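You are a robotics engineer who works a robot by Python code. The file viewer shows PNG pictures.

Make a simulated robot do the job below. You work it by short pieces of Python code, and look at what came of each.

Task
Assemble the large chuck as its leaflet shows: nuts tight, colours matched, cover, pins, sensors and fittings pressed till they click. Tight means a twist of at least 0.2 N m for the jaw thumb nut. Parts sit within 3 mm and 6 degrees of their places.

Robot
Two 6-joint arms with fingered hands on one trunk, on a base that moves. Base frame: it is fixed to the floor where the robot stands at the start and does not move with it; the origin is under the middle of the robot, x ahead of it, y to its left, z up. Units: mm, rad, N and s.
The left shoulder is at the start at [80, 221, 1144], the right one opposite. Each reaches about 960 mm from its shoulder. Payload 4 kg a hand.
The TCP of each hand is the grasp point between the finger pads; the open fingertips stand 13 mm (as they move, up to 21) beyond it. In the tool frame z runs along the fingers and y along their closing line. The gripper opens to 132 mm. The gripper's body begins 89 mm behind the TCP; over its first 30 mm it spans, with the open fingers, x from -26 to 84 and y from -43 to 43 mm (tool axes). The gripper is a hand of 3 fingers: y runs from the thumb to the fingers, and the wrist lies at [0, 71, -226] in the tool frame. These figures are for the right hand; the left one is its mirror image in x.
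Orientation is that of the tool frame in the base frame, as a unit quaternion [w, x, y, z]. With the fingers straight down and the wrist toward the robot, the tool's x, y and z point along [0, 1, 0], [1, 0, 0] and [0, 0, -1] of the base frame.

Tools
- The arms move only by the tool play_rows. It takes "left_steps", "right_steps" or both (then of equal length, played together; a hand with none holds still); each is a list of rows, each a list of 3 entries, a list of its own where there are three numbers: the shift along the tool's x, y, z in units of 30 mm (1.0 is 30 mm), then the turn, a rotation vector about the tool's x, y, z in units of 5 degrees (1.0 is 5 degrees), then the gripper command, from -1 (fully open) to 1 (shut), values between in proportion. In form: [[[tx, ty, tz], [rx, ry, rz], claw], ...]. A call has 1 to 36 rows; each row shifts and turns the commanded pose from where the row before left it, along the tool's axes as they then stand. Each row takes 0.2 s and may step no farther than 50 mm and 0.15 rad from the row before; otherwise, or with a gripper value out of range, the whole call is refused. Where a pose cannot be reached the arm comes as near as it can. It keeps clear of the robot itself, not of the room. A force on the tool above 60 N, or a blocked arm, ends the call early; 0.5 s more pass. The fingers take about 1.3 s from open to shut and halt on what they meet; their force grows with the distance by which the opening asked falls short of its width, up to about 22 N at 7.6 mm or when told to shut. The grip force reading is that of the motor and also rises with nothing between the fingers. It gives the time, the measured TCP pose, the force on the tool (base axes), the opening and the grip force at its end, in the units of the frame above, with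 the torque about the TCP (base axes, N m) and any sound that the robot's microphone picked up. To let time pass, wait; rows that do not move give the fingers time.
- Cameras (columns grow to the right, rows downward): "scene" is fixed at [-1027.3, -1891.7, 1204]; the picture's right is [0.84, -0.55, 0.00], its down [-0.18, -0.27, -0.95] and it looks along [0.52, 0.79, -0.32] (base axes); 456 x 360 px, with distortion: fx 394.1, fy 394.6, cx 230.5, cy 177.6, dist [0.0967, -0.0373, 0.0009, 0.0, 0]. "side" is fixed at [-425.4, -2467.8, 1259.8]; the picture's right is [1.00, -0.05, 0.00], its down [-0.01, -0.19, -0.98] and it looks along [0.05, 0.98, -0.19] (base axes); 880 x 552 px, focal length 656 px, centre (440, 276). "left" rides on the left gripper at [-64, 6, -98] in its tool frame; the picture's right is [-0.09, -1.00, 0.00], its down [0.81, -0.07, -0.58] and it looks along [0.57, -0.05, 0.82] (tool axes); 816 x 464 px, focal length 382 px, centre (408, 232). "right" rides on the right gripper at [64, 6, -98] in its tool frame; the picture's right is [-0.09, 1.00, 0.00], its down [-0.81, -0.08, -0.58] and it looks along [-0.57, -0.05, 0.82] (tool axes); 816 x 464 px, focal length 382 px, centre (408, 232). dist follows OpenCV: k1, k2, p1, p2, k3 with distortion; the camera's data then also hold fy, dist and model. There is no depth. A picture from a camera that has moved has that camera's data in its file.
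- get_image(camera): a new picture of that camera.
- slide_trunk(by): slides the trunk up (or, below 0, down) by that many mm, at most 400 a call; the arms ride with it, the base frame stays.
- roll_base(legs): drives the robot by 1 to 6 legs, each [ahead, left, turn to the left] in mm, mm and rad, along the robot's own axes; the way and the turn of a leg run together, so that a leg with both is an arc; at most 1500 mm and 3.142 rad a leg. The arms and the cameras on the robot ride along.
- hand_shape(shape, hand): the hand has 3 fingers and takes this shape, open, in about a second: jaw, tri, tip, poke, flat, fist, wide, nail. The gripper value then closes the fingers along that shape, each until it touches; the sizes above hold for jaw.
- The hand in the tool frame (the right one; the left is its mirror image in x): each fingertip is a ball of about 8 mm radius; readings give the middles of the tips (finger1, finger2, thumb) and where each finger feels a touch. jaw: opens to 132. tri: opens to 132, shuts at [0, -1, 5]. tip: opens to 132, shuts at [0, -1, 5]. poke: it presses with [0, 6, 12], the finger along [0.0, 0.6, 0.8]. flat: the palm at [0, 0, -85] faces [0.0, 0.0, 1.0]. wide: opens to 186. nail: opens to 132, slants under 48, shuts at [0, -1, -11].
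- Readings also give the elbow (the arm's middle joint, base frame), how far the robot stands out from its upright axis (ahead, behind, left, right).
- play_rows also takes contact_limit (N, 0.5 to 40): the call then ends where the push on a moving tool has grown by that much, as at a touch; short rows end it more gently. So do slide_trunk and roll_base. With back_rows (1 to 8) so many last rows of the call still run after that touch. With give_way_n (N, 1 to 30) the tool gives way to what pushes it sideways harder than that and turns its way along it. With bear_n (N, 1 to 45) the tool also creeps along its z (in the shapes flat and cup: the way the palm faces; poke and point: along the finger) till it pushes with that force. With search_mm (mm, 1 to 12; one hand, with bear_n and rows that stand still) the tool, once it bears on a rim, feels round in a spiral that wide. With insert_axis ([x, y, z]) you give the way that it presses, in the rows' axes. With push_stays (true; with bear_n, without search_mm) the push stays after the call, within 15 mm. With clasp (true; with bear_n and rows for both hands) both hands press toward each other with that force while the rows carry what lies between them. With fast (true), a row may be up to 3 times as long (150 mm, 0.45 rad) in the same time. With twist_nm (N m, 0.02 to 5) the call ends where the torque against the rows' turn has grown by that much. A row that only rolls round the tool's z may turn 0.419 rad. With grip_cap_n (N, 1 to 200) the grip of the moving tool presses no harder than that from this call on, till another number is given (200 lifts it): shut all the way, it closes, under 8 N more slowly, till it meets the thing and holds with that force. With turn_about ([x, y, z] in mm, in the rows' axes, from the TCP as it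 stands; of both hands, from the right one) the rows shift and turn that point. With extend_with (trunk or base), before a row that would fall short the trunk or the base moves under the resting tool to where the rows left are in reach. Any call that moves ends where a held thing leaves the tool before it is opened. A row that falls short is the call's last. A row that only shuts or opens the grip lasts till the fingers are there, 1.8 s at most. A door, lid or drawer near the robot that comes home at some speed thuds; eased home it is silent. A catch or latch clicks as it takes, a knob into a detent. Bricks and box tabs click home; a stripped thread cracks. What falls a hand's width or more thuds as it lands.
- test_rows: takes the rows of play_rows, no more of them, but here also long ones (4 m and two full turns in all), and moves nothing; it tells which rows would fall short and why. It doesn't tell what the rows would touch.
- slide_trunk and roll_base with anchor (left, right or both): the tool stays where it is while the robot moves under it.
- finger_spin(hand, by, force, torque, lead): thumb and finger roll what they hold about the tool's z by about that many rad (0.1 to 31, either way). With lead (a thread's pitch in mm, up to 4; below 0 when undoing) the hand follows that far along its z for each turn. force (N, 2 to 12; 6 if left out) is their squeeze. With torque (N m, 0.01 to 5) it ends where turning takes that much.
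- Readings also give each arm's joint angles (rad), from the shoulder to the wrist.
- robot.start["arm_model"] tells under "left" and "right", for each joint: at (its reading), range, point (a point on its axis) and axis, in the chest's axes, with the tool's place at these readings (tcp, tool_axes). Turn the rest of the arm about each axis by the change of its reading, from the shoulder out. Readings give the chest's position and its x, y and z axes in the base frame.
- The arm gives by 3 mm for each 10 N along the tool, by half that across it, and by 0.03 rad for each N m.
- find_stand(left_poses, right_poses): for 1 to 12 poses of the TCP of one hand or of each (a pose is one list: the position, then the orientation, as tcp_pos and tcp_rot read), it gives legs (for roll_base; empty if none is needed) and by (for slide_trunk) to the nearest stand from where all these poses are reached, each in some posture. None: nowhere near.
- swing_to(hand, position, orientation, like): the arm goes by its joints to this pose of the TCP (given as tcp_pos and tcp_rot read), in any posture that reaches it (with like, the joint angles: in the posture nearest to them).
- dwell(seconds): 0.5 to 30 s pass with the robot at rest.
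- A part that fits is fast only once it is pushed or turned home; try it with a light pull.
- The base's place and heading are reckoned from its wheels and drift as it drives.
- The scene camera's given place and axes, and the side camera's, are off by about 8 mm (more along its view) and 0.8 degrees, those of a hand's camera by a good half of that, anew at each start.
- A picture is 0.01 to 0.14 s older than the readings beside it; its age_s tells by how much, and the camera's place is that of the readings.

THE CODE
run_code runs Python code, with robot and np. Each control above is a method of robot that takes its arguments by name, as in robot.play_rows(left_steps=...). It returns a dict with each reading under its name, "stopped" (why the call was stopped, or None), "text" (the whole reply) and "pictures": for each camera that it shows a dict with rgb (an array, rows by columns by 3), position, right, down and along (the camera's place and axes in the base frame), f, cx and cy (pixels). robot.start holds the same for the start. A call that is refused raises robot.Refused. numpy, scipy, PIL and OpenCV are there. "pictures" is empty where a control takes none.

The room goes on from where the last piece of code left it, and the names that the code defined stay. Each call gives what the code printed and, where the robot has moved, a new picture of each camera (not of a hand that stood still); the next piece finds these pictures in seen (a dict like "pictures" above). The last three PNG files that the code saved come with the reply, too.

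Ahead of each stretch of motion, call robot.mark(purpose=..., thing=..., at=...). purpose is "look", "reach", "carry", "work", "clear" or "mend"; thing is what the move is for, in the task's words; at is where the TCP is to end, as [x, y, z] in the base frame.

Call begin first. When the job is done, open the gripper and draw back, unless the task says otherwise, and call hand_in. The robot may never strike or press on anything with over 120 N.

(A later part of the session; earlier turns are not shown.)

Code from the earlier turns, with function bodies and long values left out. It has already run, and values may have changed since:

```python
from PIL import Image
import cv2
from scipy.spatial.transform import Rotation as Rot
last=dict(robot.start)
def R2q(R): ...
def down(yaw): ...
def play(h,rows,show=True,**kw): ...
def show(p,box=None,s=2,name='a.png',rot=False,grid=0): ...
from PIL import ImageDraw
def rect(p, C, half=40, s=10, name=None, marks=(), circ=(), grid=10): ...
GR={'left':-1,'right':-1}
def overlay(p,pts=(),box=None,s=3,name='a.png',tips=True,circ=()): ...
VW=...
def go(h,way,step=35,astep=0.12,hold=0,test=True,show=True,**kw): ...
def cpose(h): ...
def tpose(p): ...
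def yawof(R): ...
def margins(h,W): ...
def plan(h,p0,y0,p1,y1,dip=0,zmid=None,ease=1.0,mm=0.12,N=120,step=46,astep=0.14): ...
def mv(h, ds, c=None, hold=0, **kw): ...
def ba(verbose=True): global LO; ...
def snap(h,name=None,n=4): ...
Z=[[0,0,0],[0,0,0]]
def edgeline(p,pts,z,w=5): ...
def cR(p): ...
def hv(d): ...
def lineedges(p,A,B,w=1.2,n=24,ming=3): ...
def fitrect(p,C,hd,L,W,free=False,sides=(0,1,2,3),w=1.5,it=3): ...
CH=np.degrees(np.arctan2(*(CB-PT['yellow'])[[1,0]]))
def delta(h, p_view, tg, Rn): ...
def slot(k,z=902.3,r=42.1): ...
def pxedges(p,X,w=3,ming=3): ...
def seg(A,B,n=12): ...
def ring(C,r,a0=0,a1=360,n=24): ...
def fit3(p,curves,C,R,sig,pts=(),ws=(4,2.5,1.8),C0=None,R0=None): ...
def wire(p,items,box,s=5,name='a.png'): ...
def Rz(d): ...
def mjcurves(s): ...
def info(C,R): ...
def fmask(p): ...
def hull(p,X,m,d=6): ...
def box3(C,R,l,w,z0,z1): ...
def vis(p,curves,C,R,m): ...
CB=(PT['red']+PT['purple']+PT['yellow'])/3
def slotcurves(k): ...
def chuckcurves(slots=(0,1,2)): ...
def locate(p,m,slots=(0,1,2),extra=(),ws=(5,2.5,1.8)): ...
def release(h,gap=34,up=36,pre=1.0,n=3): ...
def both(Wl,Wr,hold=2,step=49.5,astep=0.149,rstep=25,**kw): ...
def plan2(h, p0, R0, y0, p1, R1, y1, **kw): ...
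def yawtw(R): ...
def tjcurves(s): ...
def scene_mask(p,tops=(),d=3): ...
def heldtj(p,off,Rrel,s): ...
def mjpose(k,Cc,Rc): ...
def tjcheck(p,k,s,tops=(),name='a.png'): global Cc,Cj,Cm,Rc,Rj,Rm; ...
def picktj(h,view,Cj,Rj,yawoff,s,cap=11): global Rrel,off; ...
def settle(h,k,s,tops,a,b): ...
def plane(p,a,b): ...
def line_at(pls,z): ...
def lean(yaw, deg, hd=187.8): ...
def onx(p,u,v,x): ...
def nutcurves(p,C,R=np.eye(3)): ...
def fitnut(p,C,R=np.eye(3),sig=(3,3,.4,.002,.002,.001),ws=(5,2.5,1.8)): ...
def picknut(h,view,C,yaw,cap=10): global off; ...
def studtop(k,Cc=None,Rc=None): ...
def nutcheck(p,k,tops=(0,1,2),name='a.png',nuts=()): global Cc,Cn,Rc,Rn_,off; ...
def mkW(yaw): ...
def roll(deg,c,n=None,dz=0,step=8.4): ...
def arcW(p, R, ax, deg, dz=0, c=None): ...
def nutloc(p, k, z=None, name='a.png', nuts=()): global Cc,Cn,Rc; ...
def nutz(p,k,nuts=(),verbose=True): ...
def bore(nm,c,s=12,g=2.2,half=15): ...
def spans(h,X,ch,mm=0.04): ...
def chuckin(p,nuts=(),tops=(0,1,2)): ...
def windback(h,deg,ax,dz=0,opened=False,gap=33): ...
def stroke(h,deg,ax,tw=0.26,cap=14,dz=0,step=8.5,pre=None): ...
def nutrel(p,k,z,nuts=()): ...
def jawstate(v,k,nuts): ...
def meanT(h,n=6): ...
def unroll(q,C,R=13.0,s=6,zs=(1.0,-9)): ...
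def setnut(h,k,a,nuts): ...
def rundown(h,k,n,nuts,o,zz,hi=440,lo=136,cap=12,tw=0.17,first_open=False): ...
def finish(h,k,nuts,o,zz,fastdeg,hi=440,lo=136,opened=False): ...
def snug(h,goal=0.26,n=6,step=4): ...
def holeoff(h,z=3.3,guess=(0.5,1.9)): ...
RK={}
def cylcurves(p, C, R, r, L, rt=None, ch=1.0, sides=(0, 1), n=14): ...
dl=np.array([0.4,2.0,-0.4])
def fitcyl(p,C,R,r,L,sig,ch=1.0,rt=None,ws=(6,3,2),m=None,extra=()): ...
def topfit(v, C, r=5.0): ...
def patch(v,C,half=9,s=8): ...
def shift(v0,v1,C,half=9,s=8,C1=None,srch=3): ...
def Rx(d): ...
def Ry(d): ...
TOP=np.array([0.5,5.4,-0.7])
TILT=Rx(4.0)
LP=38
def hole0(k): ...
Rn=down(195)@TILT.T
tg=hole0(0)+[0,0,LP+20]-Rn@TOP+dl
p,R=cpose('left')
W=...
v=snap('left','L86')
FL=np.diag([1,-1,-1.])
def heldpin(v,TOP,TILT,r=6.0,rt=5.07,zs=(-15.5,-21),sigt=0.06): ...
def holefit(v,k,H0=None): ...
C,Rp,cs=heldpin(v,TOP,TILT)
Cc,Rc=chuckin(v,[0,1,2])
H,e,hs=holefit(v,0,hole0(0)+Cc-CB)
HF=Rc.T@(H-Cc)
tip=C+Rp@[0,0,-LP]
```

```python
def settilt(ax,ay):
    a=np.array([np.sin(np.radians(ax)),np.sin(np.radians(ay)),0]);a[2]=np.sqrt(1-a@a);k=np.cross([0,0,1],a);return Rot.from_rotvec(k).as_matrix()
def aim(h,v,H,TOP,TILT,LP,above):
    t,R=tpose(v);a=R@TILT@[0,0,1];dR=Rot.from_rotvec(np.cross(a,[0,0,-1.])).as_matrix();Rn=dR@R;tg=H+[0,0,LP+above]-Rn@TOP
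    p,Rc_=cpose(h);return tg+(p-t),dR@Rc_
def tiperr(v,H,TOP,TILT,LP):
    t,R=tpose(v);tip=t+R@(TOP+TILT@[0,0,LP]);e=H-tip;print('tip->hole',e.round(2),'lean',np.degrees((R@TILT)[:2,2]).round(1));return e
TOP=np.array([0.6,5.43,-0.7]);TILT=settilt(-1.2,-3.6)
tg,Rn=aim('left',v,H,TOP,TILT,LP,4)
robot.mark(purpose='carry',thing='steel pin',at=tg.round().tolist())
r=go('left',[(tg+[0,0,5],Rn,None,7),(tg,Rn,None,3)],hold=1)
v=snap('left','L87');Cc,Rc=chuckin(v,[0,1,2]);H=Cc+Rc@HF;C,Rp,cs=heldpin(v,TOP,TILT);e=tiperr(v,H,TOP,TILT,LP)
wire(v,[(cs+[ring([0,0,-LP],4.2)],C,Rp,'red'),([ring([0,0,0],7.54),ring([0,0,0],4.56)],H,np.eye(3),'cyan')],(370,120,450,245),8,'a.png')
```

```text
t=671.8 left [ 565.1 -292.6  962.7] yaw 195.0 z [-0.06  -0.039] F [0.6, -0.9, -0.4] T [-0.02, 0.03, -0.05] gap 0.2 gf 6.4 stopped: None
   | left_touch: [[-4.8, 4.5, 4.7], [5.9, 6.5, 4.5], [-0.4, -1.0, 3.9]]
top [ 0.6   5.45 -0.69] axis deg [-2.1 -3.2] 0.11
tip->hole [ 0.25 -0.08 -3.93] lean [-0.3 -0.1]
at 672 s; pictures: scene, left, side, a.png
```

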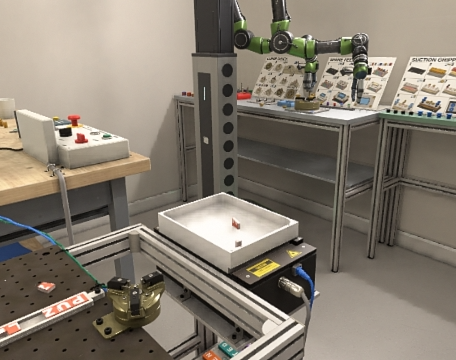

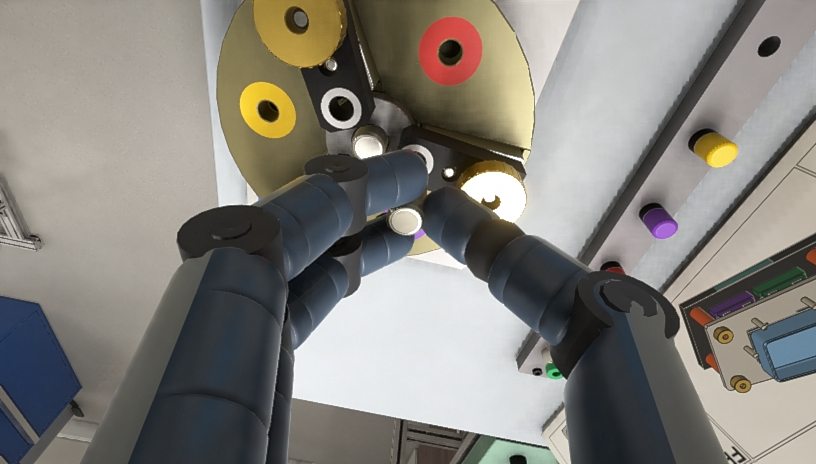

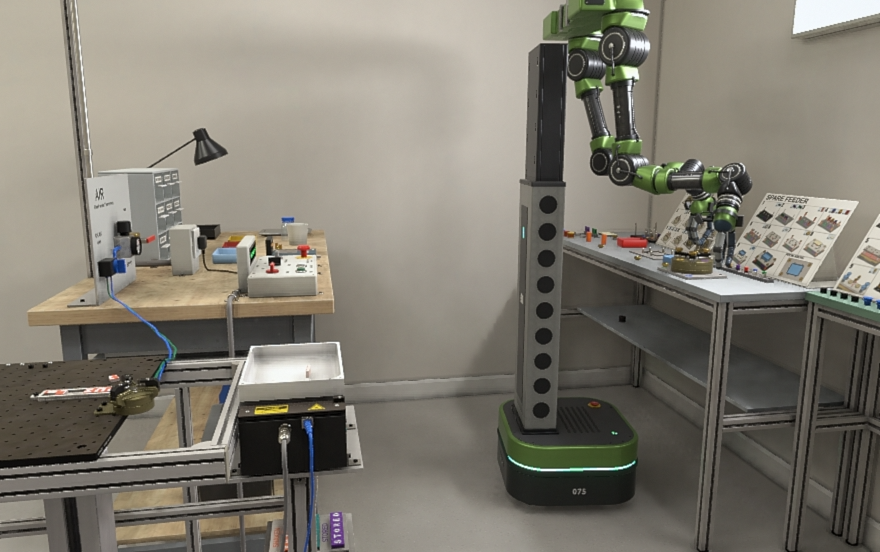

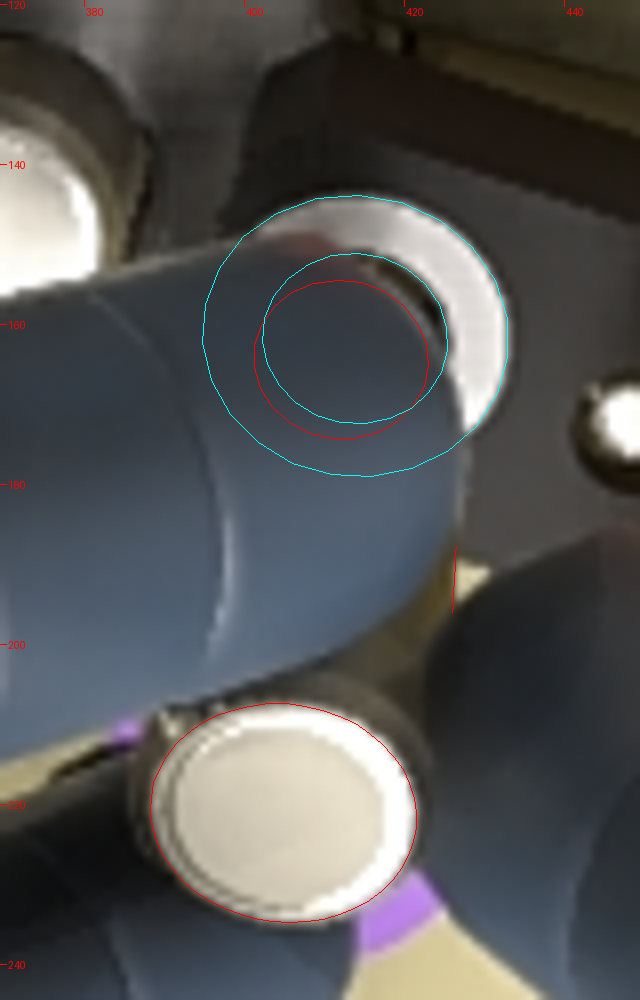

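```python
r=mv('left',[([0,0,-15],1.0)],hold=1,contact_limit=2.2)
v=snap('left','L88');Cc,Rc=chuckin(v,[0,1,2]);H=Cc+Rc@HF;C,Rp,cs=heldpin(v,TOP,TILT);print('top over jaw',(C-H).round(2),last['left_fingertips'])
wire(v,[(cs,C,Rp,'red'),([ring([0,0,0],7.54),ring([0,0,0],4.56)],H,np.eye(3),'cyan')],(370,120,450,245),8,'a.png')
```

```text
t=674.4 left [ 565.8 -292.2  954.9] yaw 195.1 z [-0.062 -0.038] F [0.1, -0.2, -0.2] T [-0.03, 0.0, 0.0] gap 0.2 gf 6.2 stopped: stopped in row 10 (left hand): the force on the tool changed by as much as was asked; the commanded pose now lies on the row's line, as far along as the tool got
   | left_touch: [[-5.1, 5.9, 4.8], [5.5, 5.7, 5.1], [0.2, -0.4, 4.1]]
top [ 0.51  5.59 -0.68] axis deg [-1.5 -4.5] 0.13
top over jaw [-0.29 -0.03 34.13] [[-12.1, 6.7, 4.7], [12.2, 9.4, 5.8], [-0.2, -8.4, 3.9]]
at 674 s; pictures: scene, left, side, a.png
```

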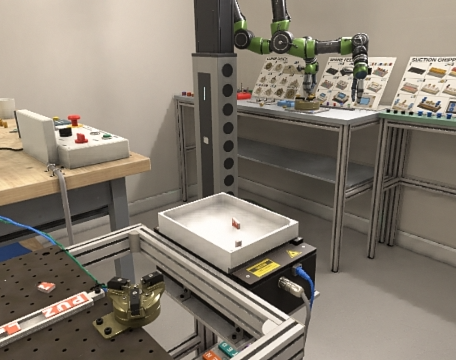

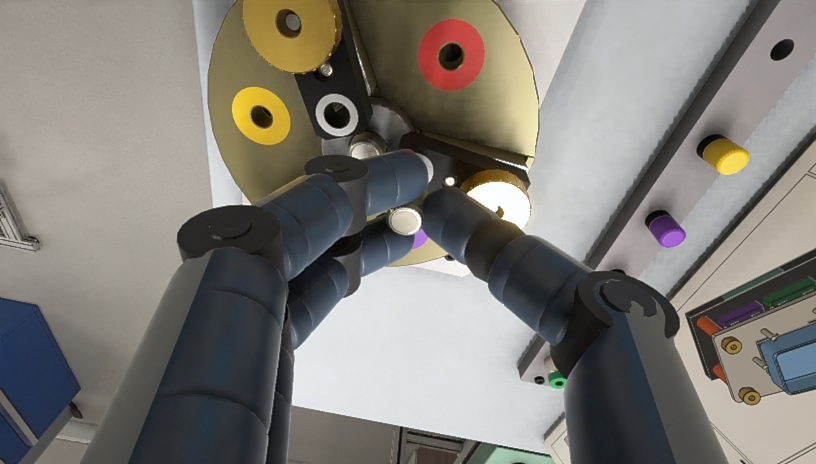

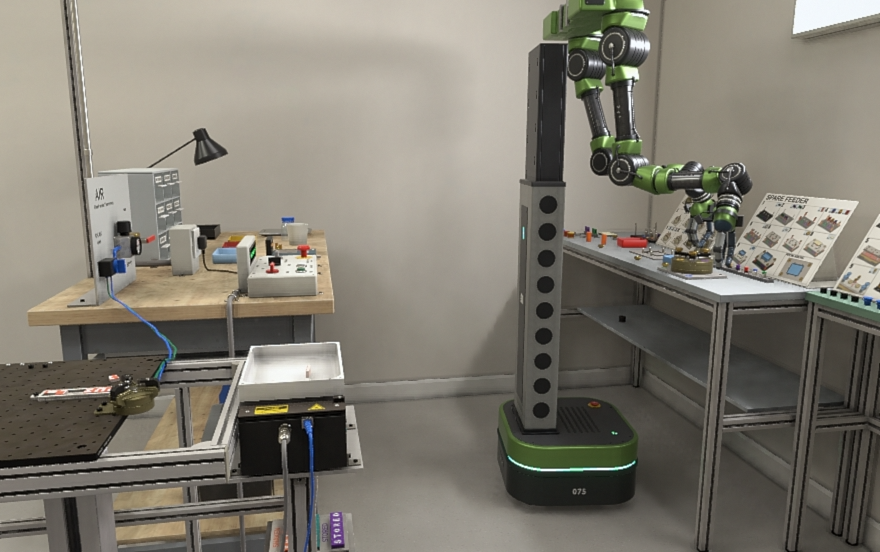

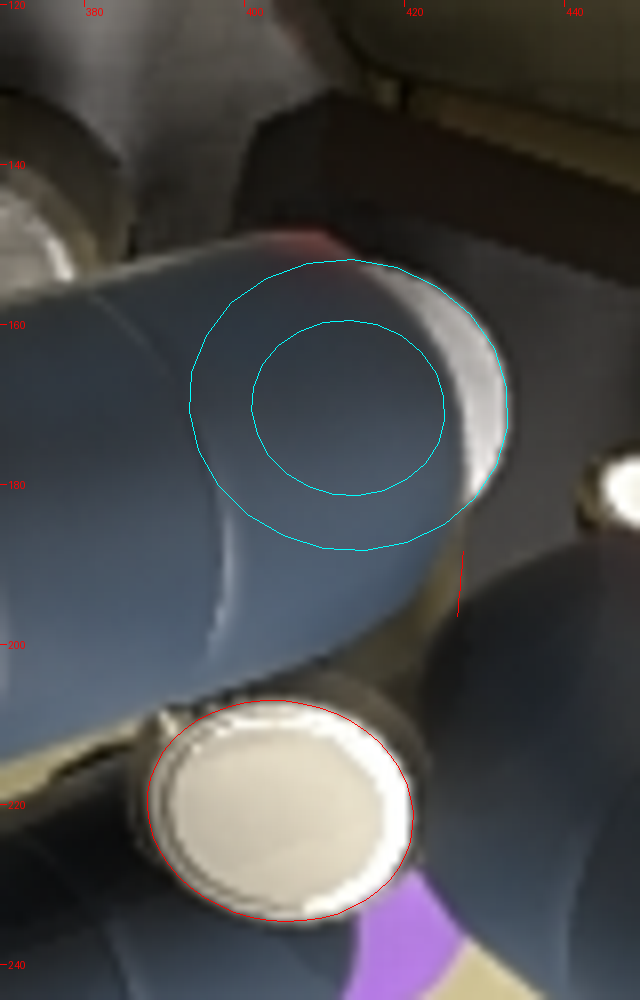

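```python
v=snap('left','L89');show(v,s=2,name='a.png')
print(last['left_tcp_pos'],last['left_wrist_force'],last['left_fingertips'],last['left_finger_gap'],last['left_finger_force'])
print(cpose('left'))
print(HF,hole0(0),TOP,LP)
```

```text
[565.3, -292.7, 955.4] [0.1, -0.2, -0.2] [[-12.1, 6.7, 4.7], [12.2, 9.4, 5.8], [-0.2, -8.4, 3.9]] 0.2 6.2
(array([ 565.834, -292.217,  954.862]), array([[ 0.261, -0.963, -0.062],
       [-0.965, -0.259, -0.038],
       [ 0.02 ,  0.07 , -0.997]]))
[19.158  2.069 19.999] [ 561.289 -296.311  922.3  ] [ 0.6   5.43 -0.7 ] 38
at 674 s; pictures: a.png
```

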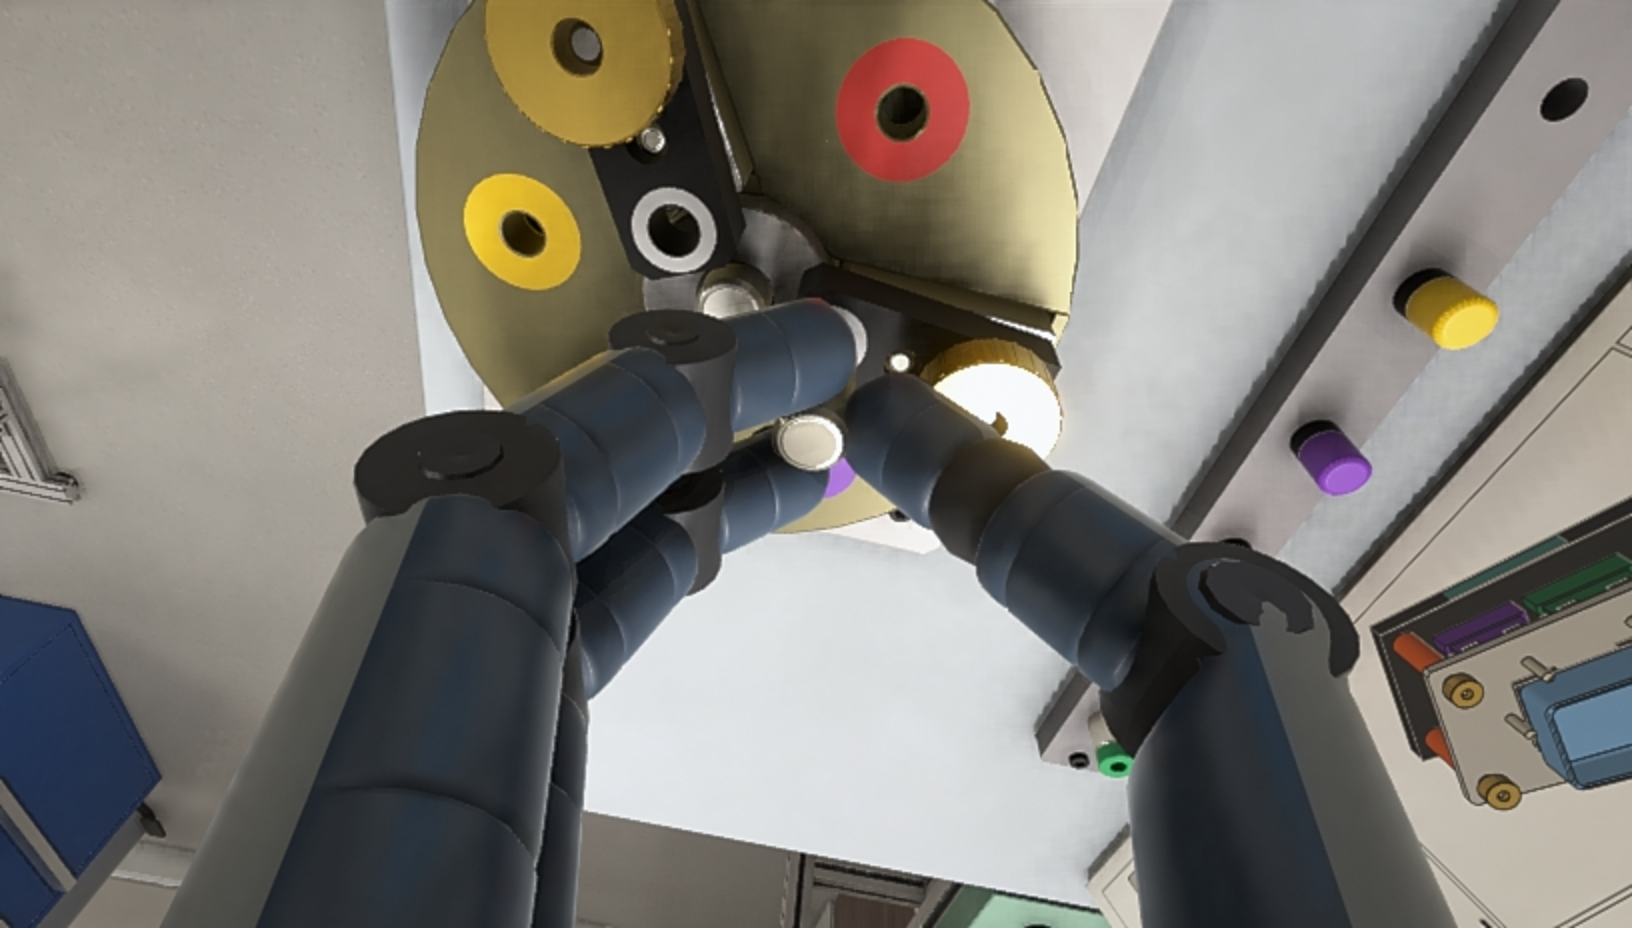

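```python
p,R=cpose('left')
robot.mark(purpose='work',thing='steel pin in the front top jaw',at=[float(p[0]),float(p[1]),float(p[2]-7)])
r=mv('left',[([0,0,-7.5],1.0)],hold=2,contact_limit=6)
v=snap('left','L90');show(v,(280,100,560,300),s=4,name='a.png')
C,Rp,cs=heldpin(v,TOP,TILT)
H=CB+Rz(CH)@HF
print((C-H).round(2),last['left_fingertips'],last.get('left_mean force'))
```

```text
t=676.2 left [ 564.7 -293.1  953.3] yaw 195.1 z [-0.06  -0.038] F [0.0, -0.6, 1.6] T [0.0, -0.01, 0.0] gap 0.3 gf 6.0 stopped: stopped in row 7 (left hand): the force on the tool changed by as much as was asked; the commanded pose now lies on the row's line, as far along as the tool got
   | left_touch: [[-6.0, 5.7, 5.0], [5.9, 7.3, 5.2], [0.0, -0.5, 3.8]]
top [ 0.92  5.84 -0.67] axis deg [-1.6 -4.2] 0.18
[-1.79 -1.43 32.5 ] [[-12.1, 6.7, 4.7], [12.2, 9.4, 5.8], [-0.3, -7.8, 2.9]] [-0.27, 0.2, -0.13]
at 676 s; pictures: scene, side, a.png
```

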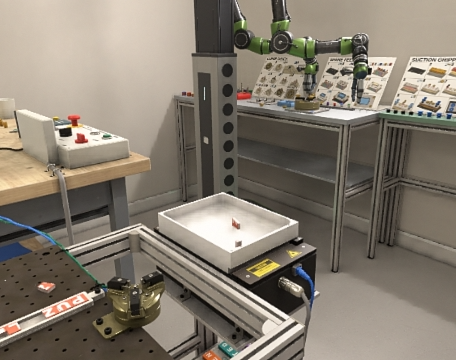

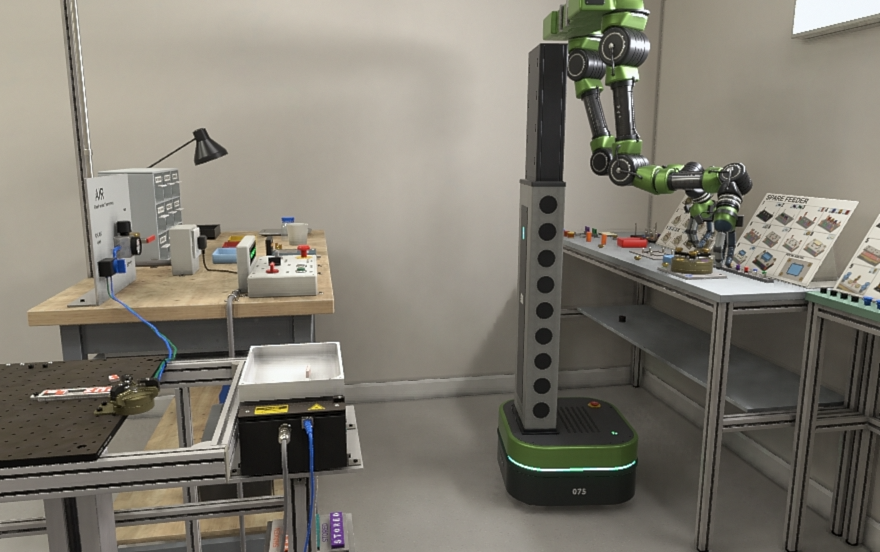

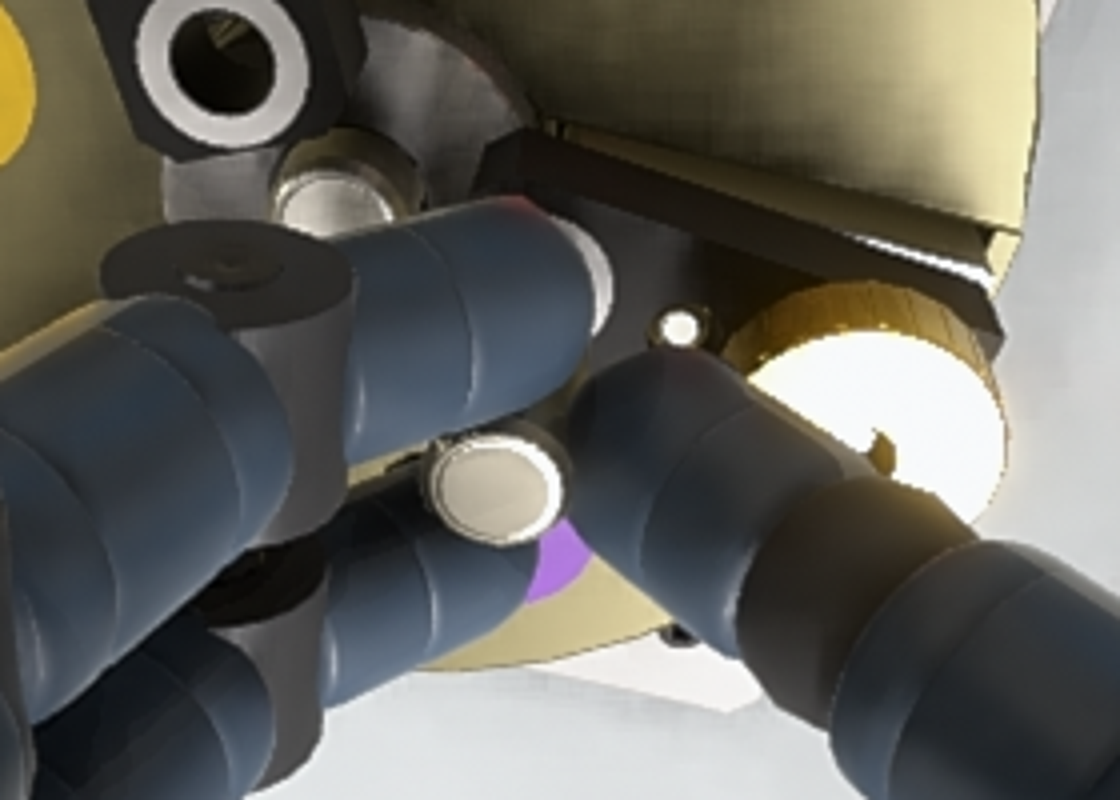

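```python
for n in ['L87','L88','L89','L90']:
    if n not in VW: continue
    v=VW[n]
    Cc,Rc=chuckin(v,[0,1,2])
    t,R=tpose(v)
    C,Rp,cs=heldpin(v,TOP,TILT)
    H=Cc+Rc@HF
    print(n,'tcp',t.round(1),'Cc',Cc.round(2),'top-H',(C-H).round(2),'axis',np.degrees((Rp@[0,0,-1])[:2]).round(1),v['tips'].tolist())
ims=[]
for n in ['L88','L90']:
    show(VW[n],(370,130,470,250),s=8,name=n+'.png')
```

```text
top [ 0.6   5.45 -0.69] axis deg [-2.1 -3.2] 0.11
L87 tcp [ 564.7 -295.   963.1] Cc [ 541.04 -301.84  902.31] top-H [-0.08  0.17 41.91] axis [-0.9  0.6] [[-12.1, 6.7, 4.7], [12.2, 9.4, 5.8], [-0.2, -8.4, 3.9]]
top [ 0.51  5.59 -0.68] axis deg [-1.5 -4.5] 0.13
L88 tcp [ 565.5 -294.6  955.3] Cc [ 541.86 -301.18  902.24] top-H [-0.29 -0.03 34.13] axis [0.4 0.4] [[-12.1, 6.7, 4.7], [12.2, 9.4, 5.8], [-0.2, -8.4, 3.9]]
top [ 0.51  5.59 -0.68] axis deg [-1.5 -4.5] 0.13
L89 tcp [ 565.5 -294.6  955.3] Cc [ 541.86 -301.18  902.24] top-H [-0.29 -0.03 34.13] axis [0.4 0.5] [[-12.1, 6.7, 4.7], [12.2, 9.4, 5.8], [-0.2, -8.4, 3.9]]
top [ 0.92  5.84 -0.67] axis deg [-1.6 -4.2] 0.18
L90 tcp [ 564.3 -295.5  953.7] Cc [ 540.6  -301.72  902.15] top-H [-0.33 -0.83 32.65] axis [0.2 0.4] [[-12.1, 6.7, 4.7], [12.2, 9.4, 5.8], [-0.3, -7.8, 2.9]]
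at 676 s; pictures: L88.png, L90.png
```

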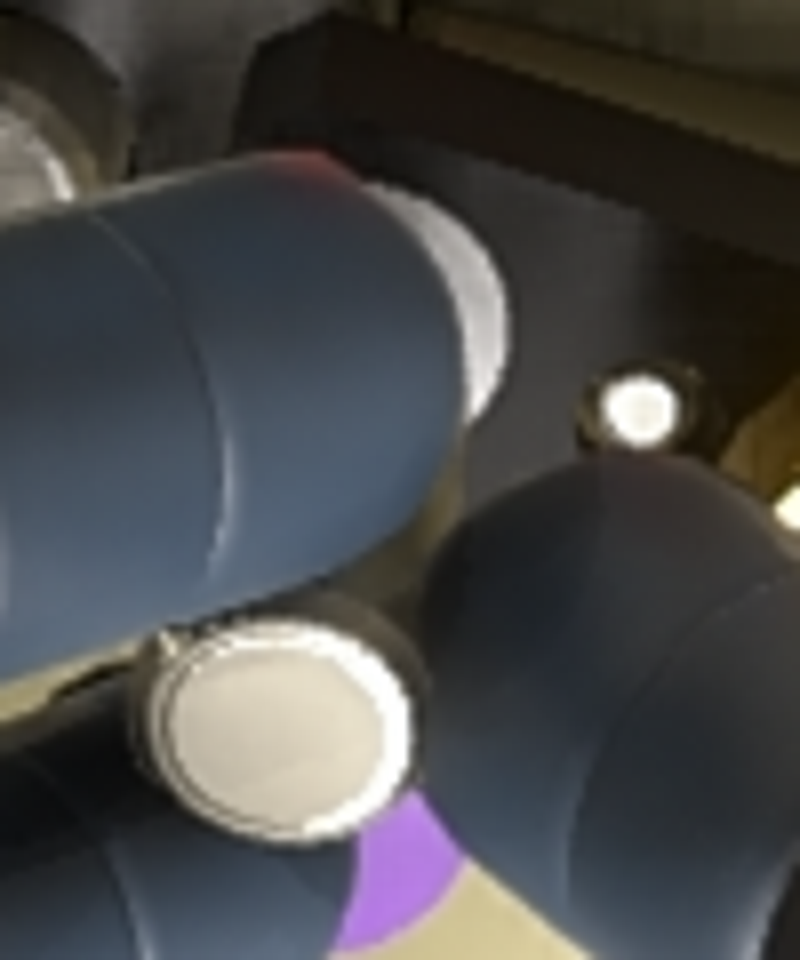

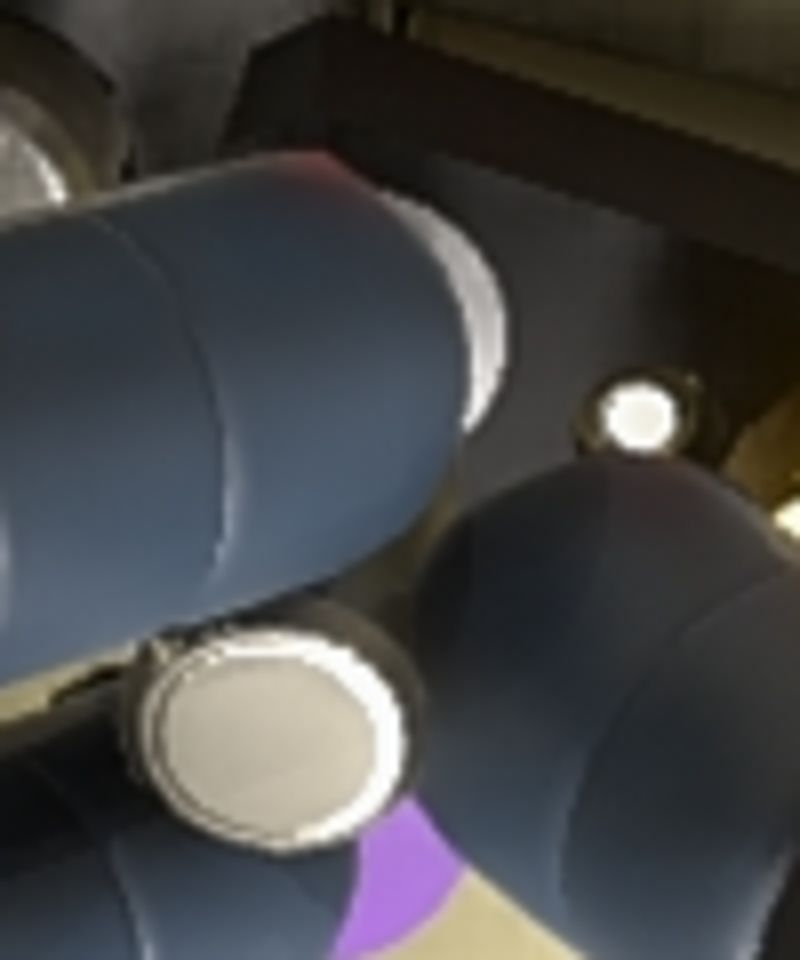

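```python
ks=list(VW.keys());print(ks)
def sheet(ks,name,w=408):
    n=len(ks);cols=4;rows=(n+cols-1)//cols;im=Image.new('RGB',(cols*w,rows*232))
    for i,k in enumerate(ks):
        a=Image.fromarray(VW[k]['rgb']).resize((w,232));ImageDraw.Draw(a).text((4,4),k,fill='red');im.paste(a,((i%cols)*w,(i//cols)*232))
    im.save(name)
sheet(ks[:20],'a.png');sheet(ks[-12:],'b.png')
```

```text
['R1', 'R2', 'R3', 'L1', 'L2', 'L3', 'L4', 'R4', 'R5', 'R6', 'R7', 'R8', 'R9', 'L5', 'R10', 'L6', 'R11', 'L7', 'L8', 'L9', 'L10', 'L11', 'R12', 'L12', 'R13', 'R14', 'R15', 'R16', 'R17', 'R18', 'R19', 'R20', 'R21', 'R22', 'R23', 'R24', 'L13', 'L14', 'L15', 'L16', 'L17', 'L18', 'L19', 'L20', 'L21', 'L22', 'L23', 'L24', 'L25', 'L26', 'L27', 'L28', 'L29', 'L30', 'L31', 'L32', 'L33', 'L34', 'L35', 'L36', 'L37', 'L38', 'L39', 'L41', 'L44', 'L45', 'R25', 'L46', 'R26', 'R27', 'R28', 'R29', 'R30', 'R31', 'R32', 'L47', 'L48', 'L49', 'L50', 'L51', 'L52', 'L53', 'L54', 'L55', 'L56', 'L57', 'L58', 'L59', 'L60', 'L61', 'L62', 'L63', 'L64', 'L65', 'L66', 'L67', 'L68', 'L69', 'L70', 'R33', 'R34', 'R35', 'L71', 'L72', 'L73', 'L74', 'L75', 'L76', 'L77', 'L78', 'L79', 'L80', 'L81', 'L82', 'L83', 'L84', 'L85', 'L86', 'L87', 'L88', 'L89', 'L90']
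at 676 s; pictures: a.png, b.png
```

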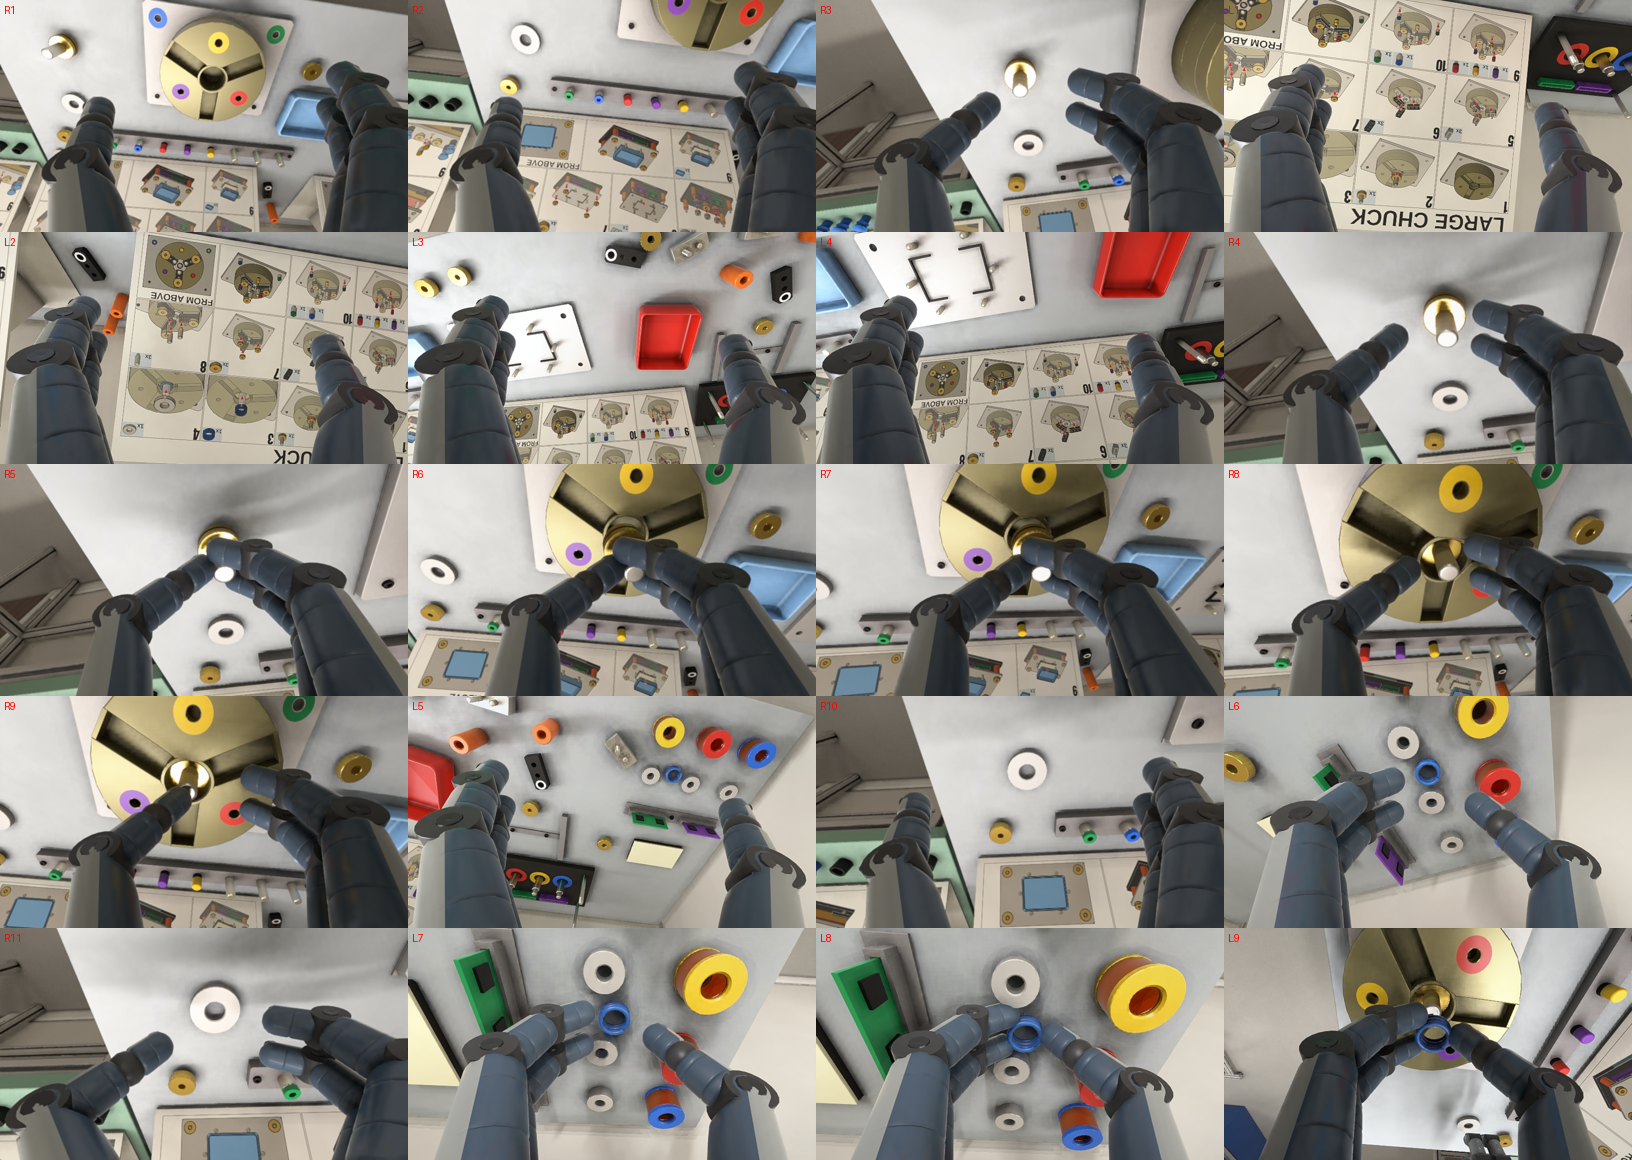

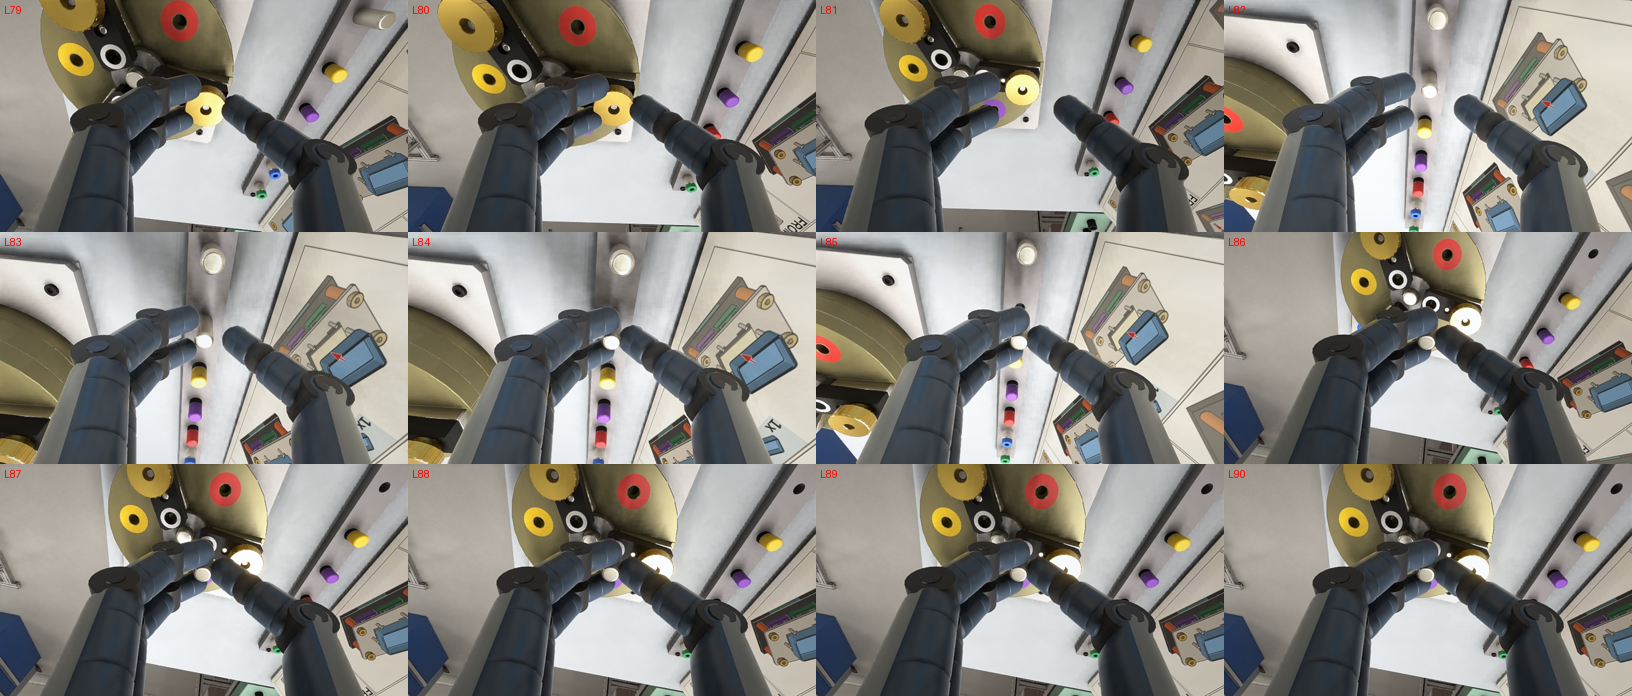

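```python
show(VW['L2'],(250,110,420,280),s=7,name='a.png',rot=True)
show(VW['L1'],(330,0,620,150),s=5,name='b.png',rot=True)
show(VW['L79'],(540,0,816,260),s=4,name='c.png')
```

```text
at 676 s; pictures: a.png, b.png, c.png
```

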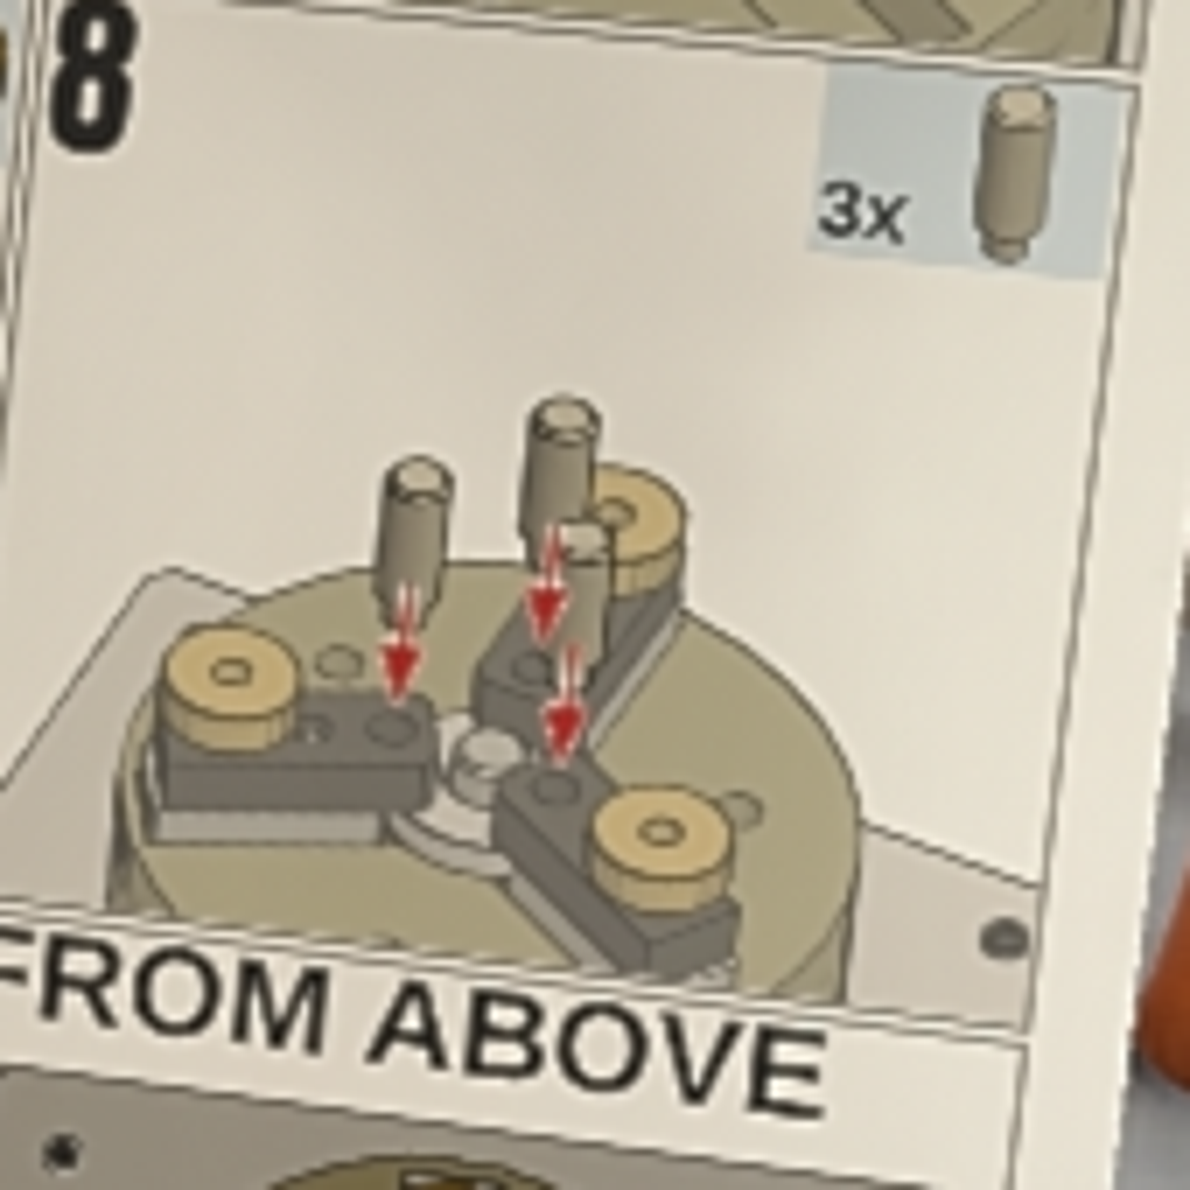

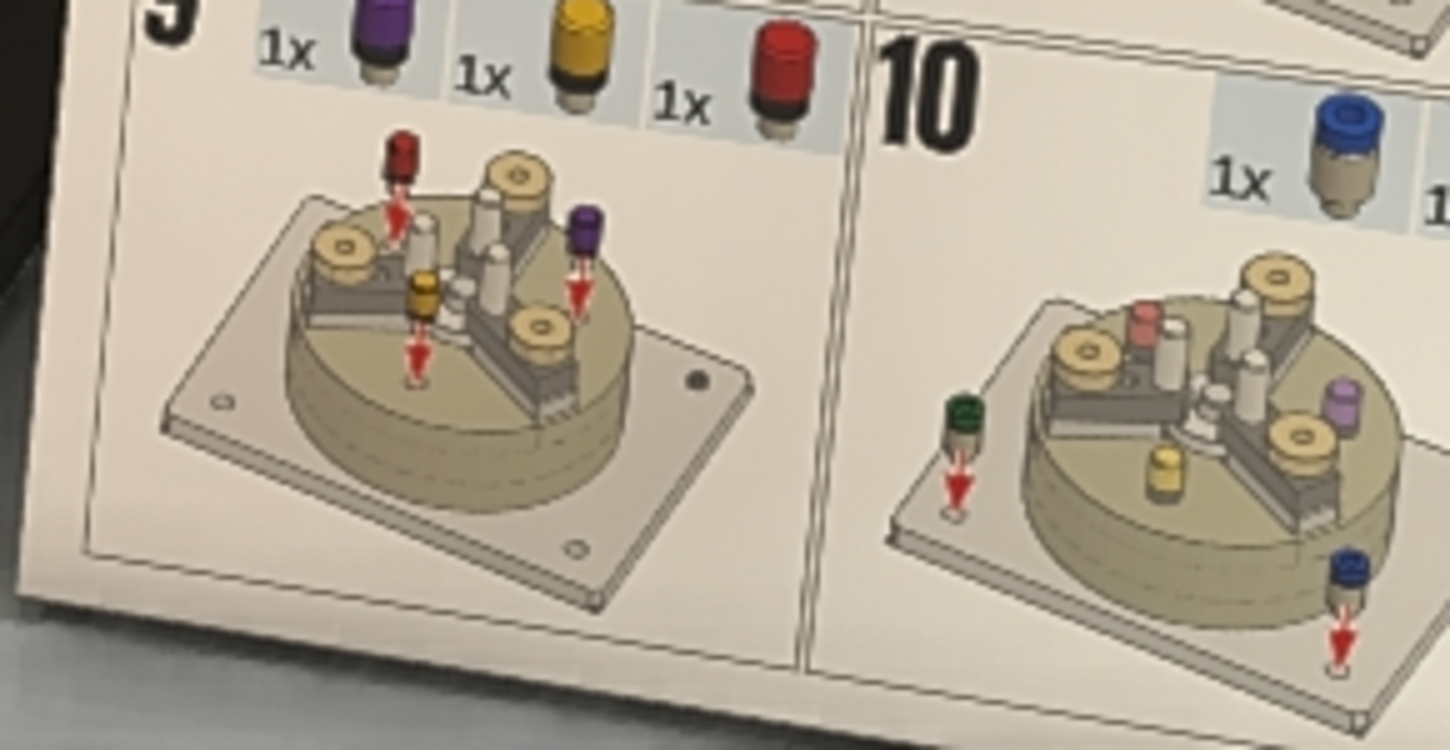

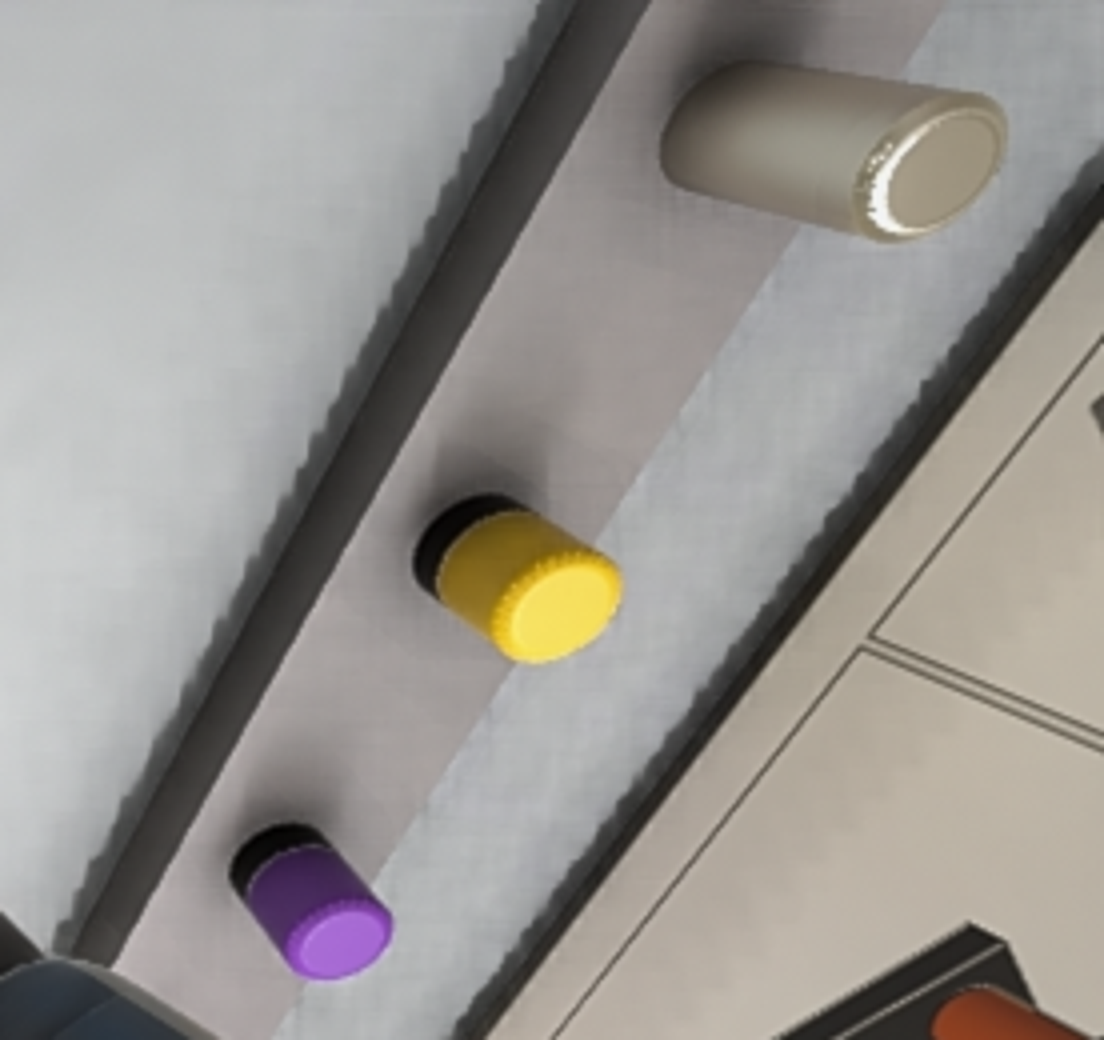

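```python
p,R=cpose('left');ax=(R.T@np.array([0,0,-1.])).tolist()
robot.mark(purpose='work',thing='steel pin in the front top jaw',at=[float(p[0]),float(p[1]),float(p[2]-4.5)])
r=play('left',[Z+[GR['left']]]*6,bear_n=9,insert_axis=ax)
def pinstate(name,k=0,Hk=None):
    v=snap('left',name);Cc,Rc=chuckin(v,[0,1,2]);t,R=tpose(v);C,Rp,cs=heldpin(v,TOP,TILT)
    H=Cc+Rc@Rz(120*k)@(HF if Hk is None else Hk)
    print(name,'tcp',t.round(1),'Cc',Cc.round(2),'top-H',(C-H).round(2),'axis',np.degrees((Rp@[0,0,-1])[:2]).round(1),v['tips'].tolist());return v
v=pinstate('L91');show(v,(280,100,560,300),s=4,name='a.png');print(last.get('left_mean force'))
```

```text
t=677.7 left [ 566.4 -293.8  951.6] yaw 195.0 z [-0.058 -0.042] F [0.3, 0.2, 7.8] T [-0.03, 0.05, 0.0] gap 0.5 gf 5.7 stopped: None
   | left_touch: [[-6.5, 5.9, 5.6], [5.4, 7.8, 4.9], [-0.5, -1.0, 4.1]]
top [ 1.05  5.66 -0.66] axis deg [-1.1 -2.9] 0.58
L91 tcp [ 566.1 -296.1  952. ] Cc [ 541.47 -302.3   902.13] top-H [ 0.77 -1.   30.93] axis [-0.8 -0.6] [[-12.1, 6.7, 4.7], [12.2, 9.4, 5.8], [-0.3, -7.8, 2.9]]
[0.14, 0.07, 5.3]
at 678 s; pictures: scene, side, a.png
```

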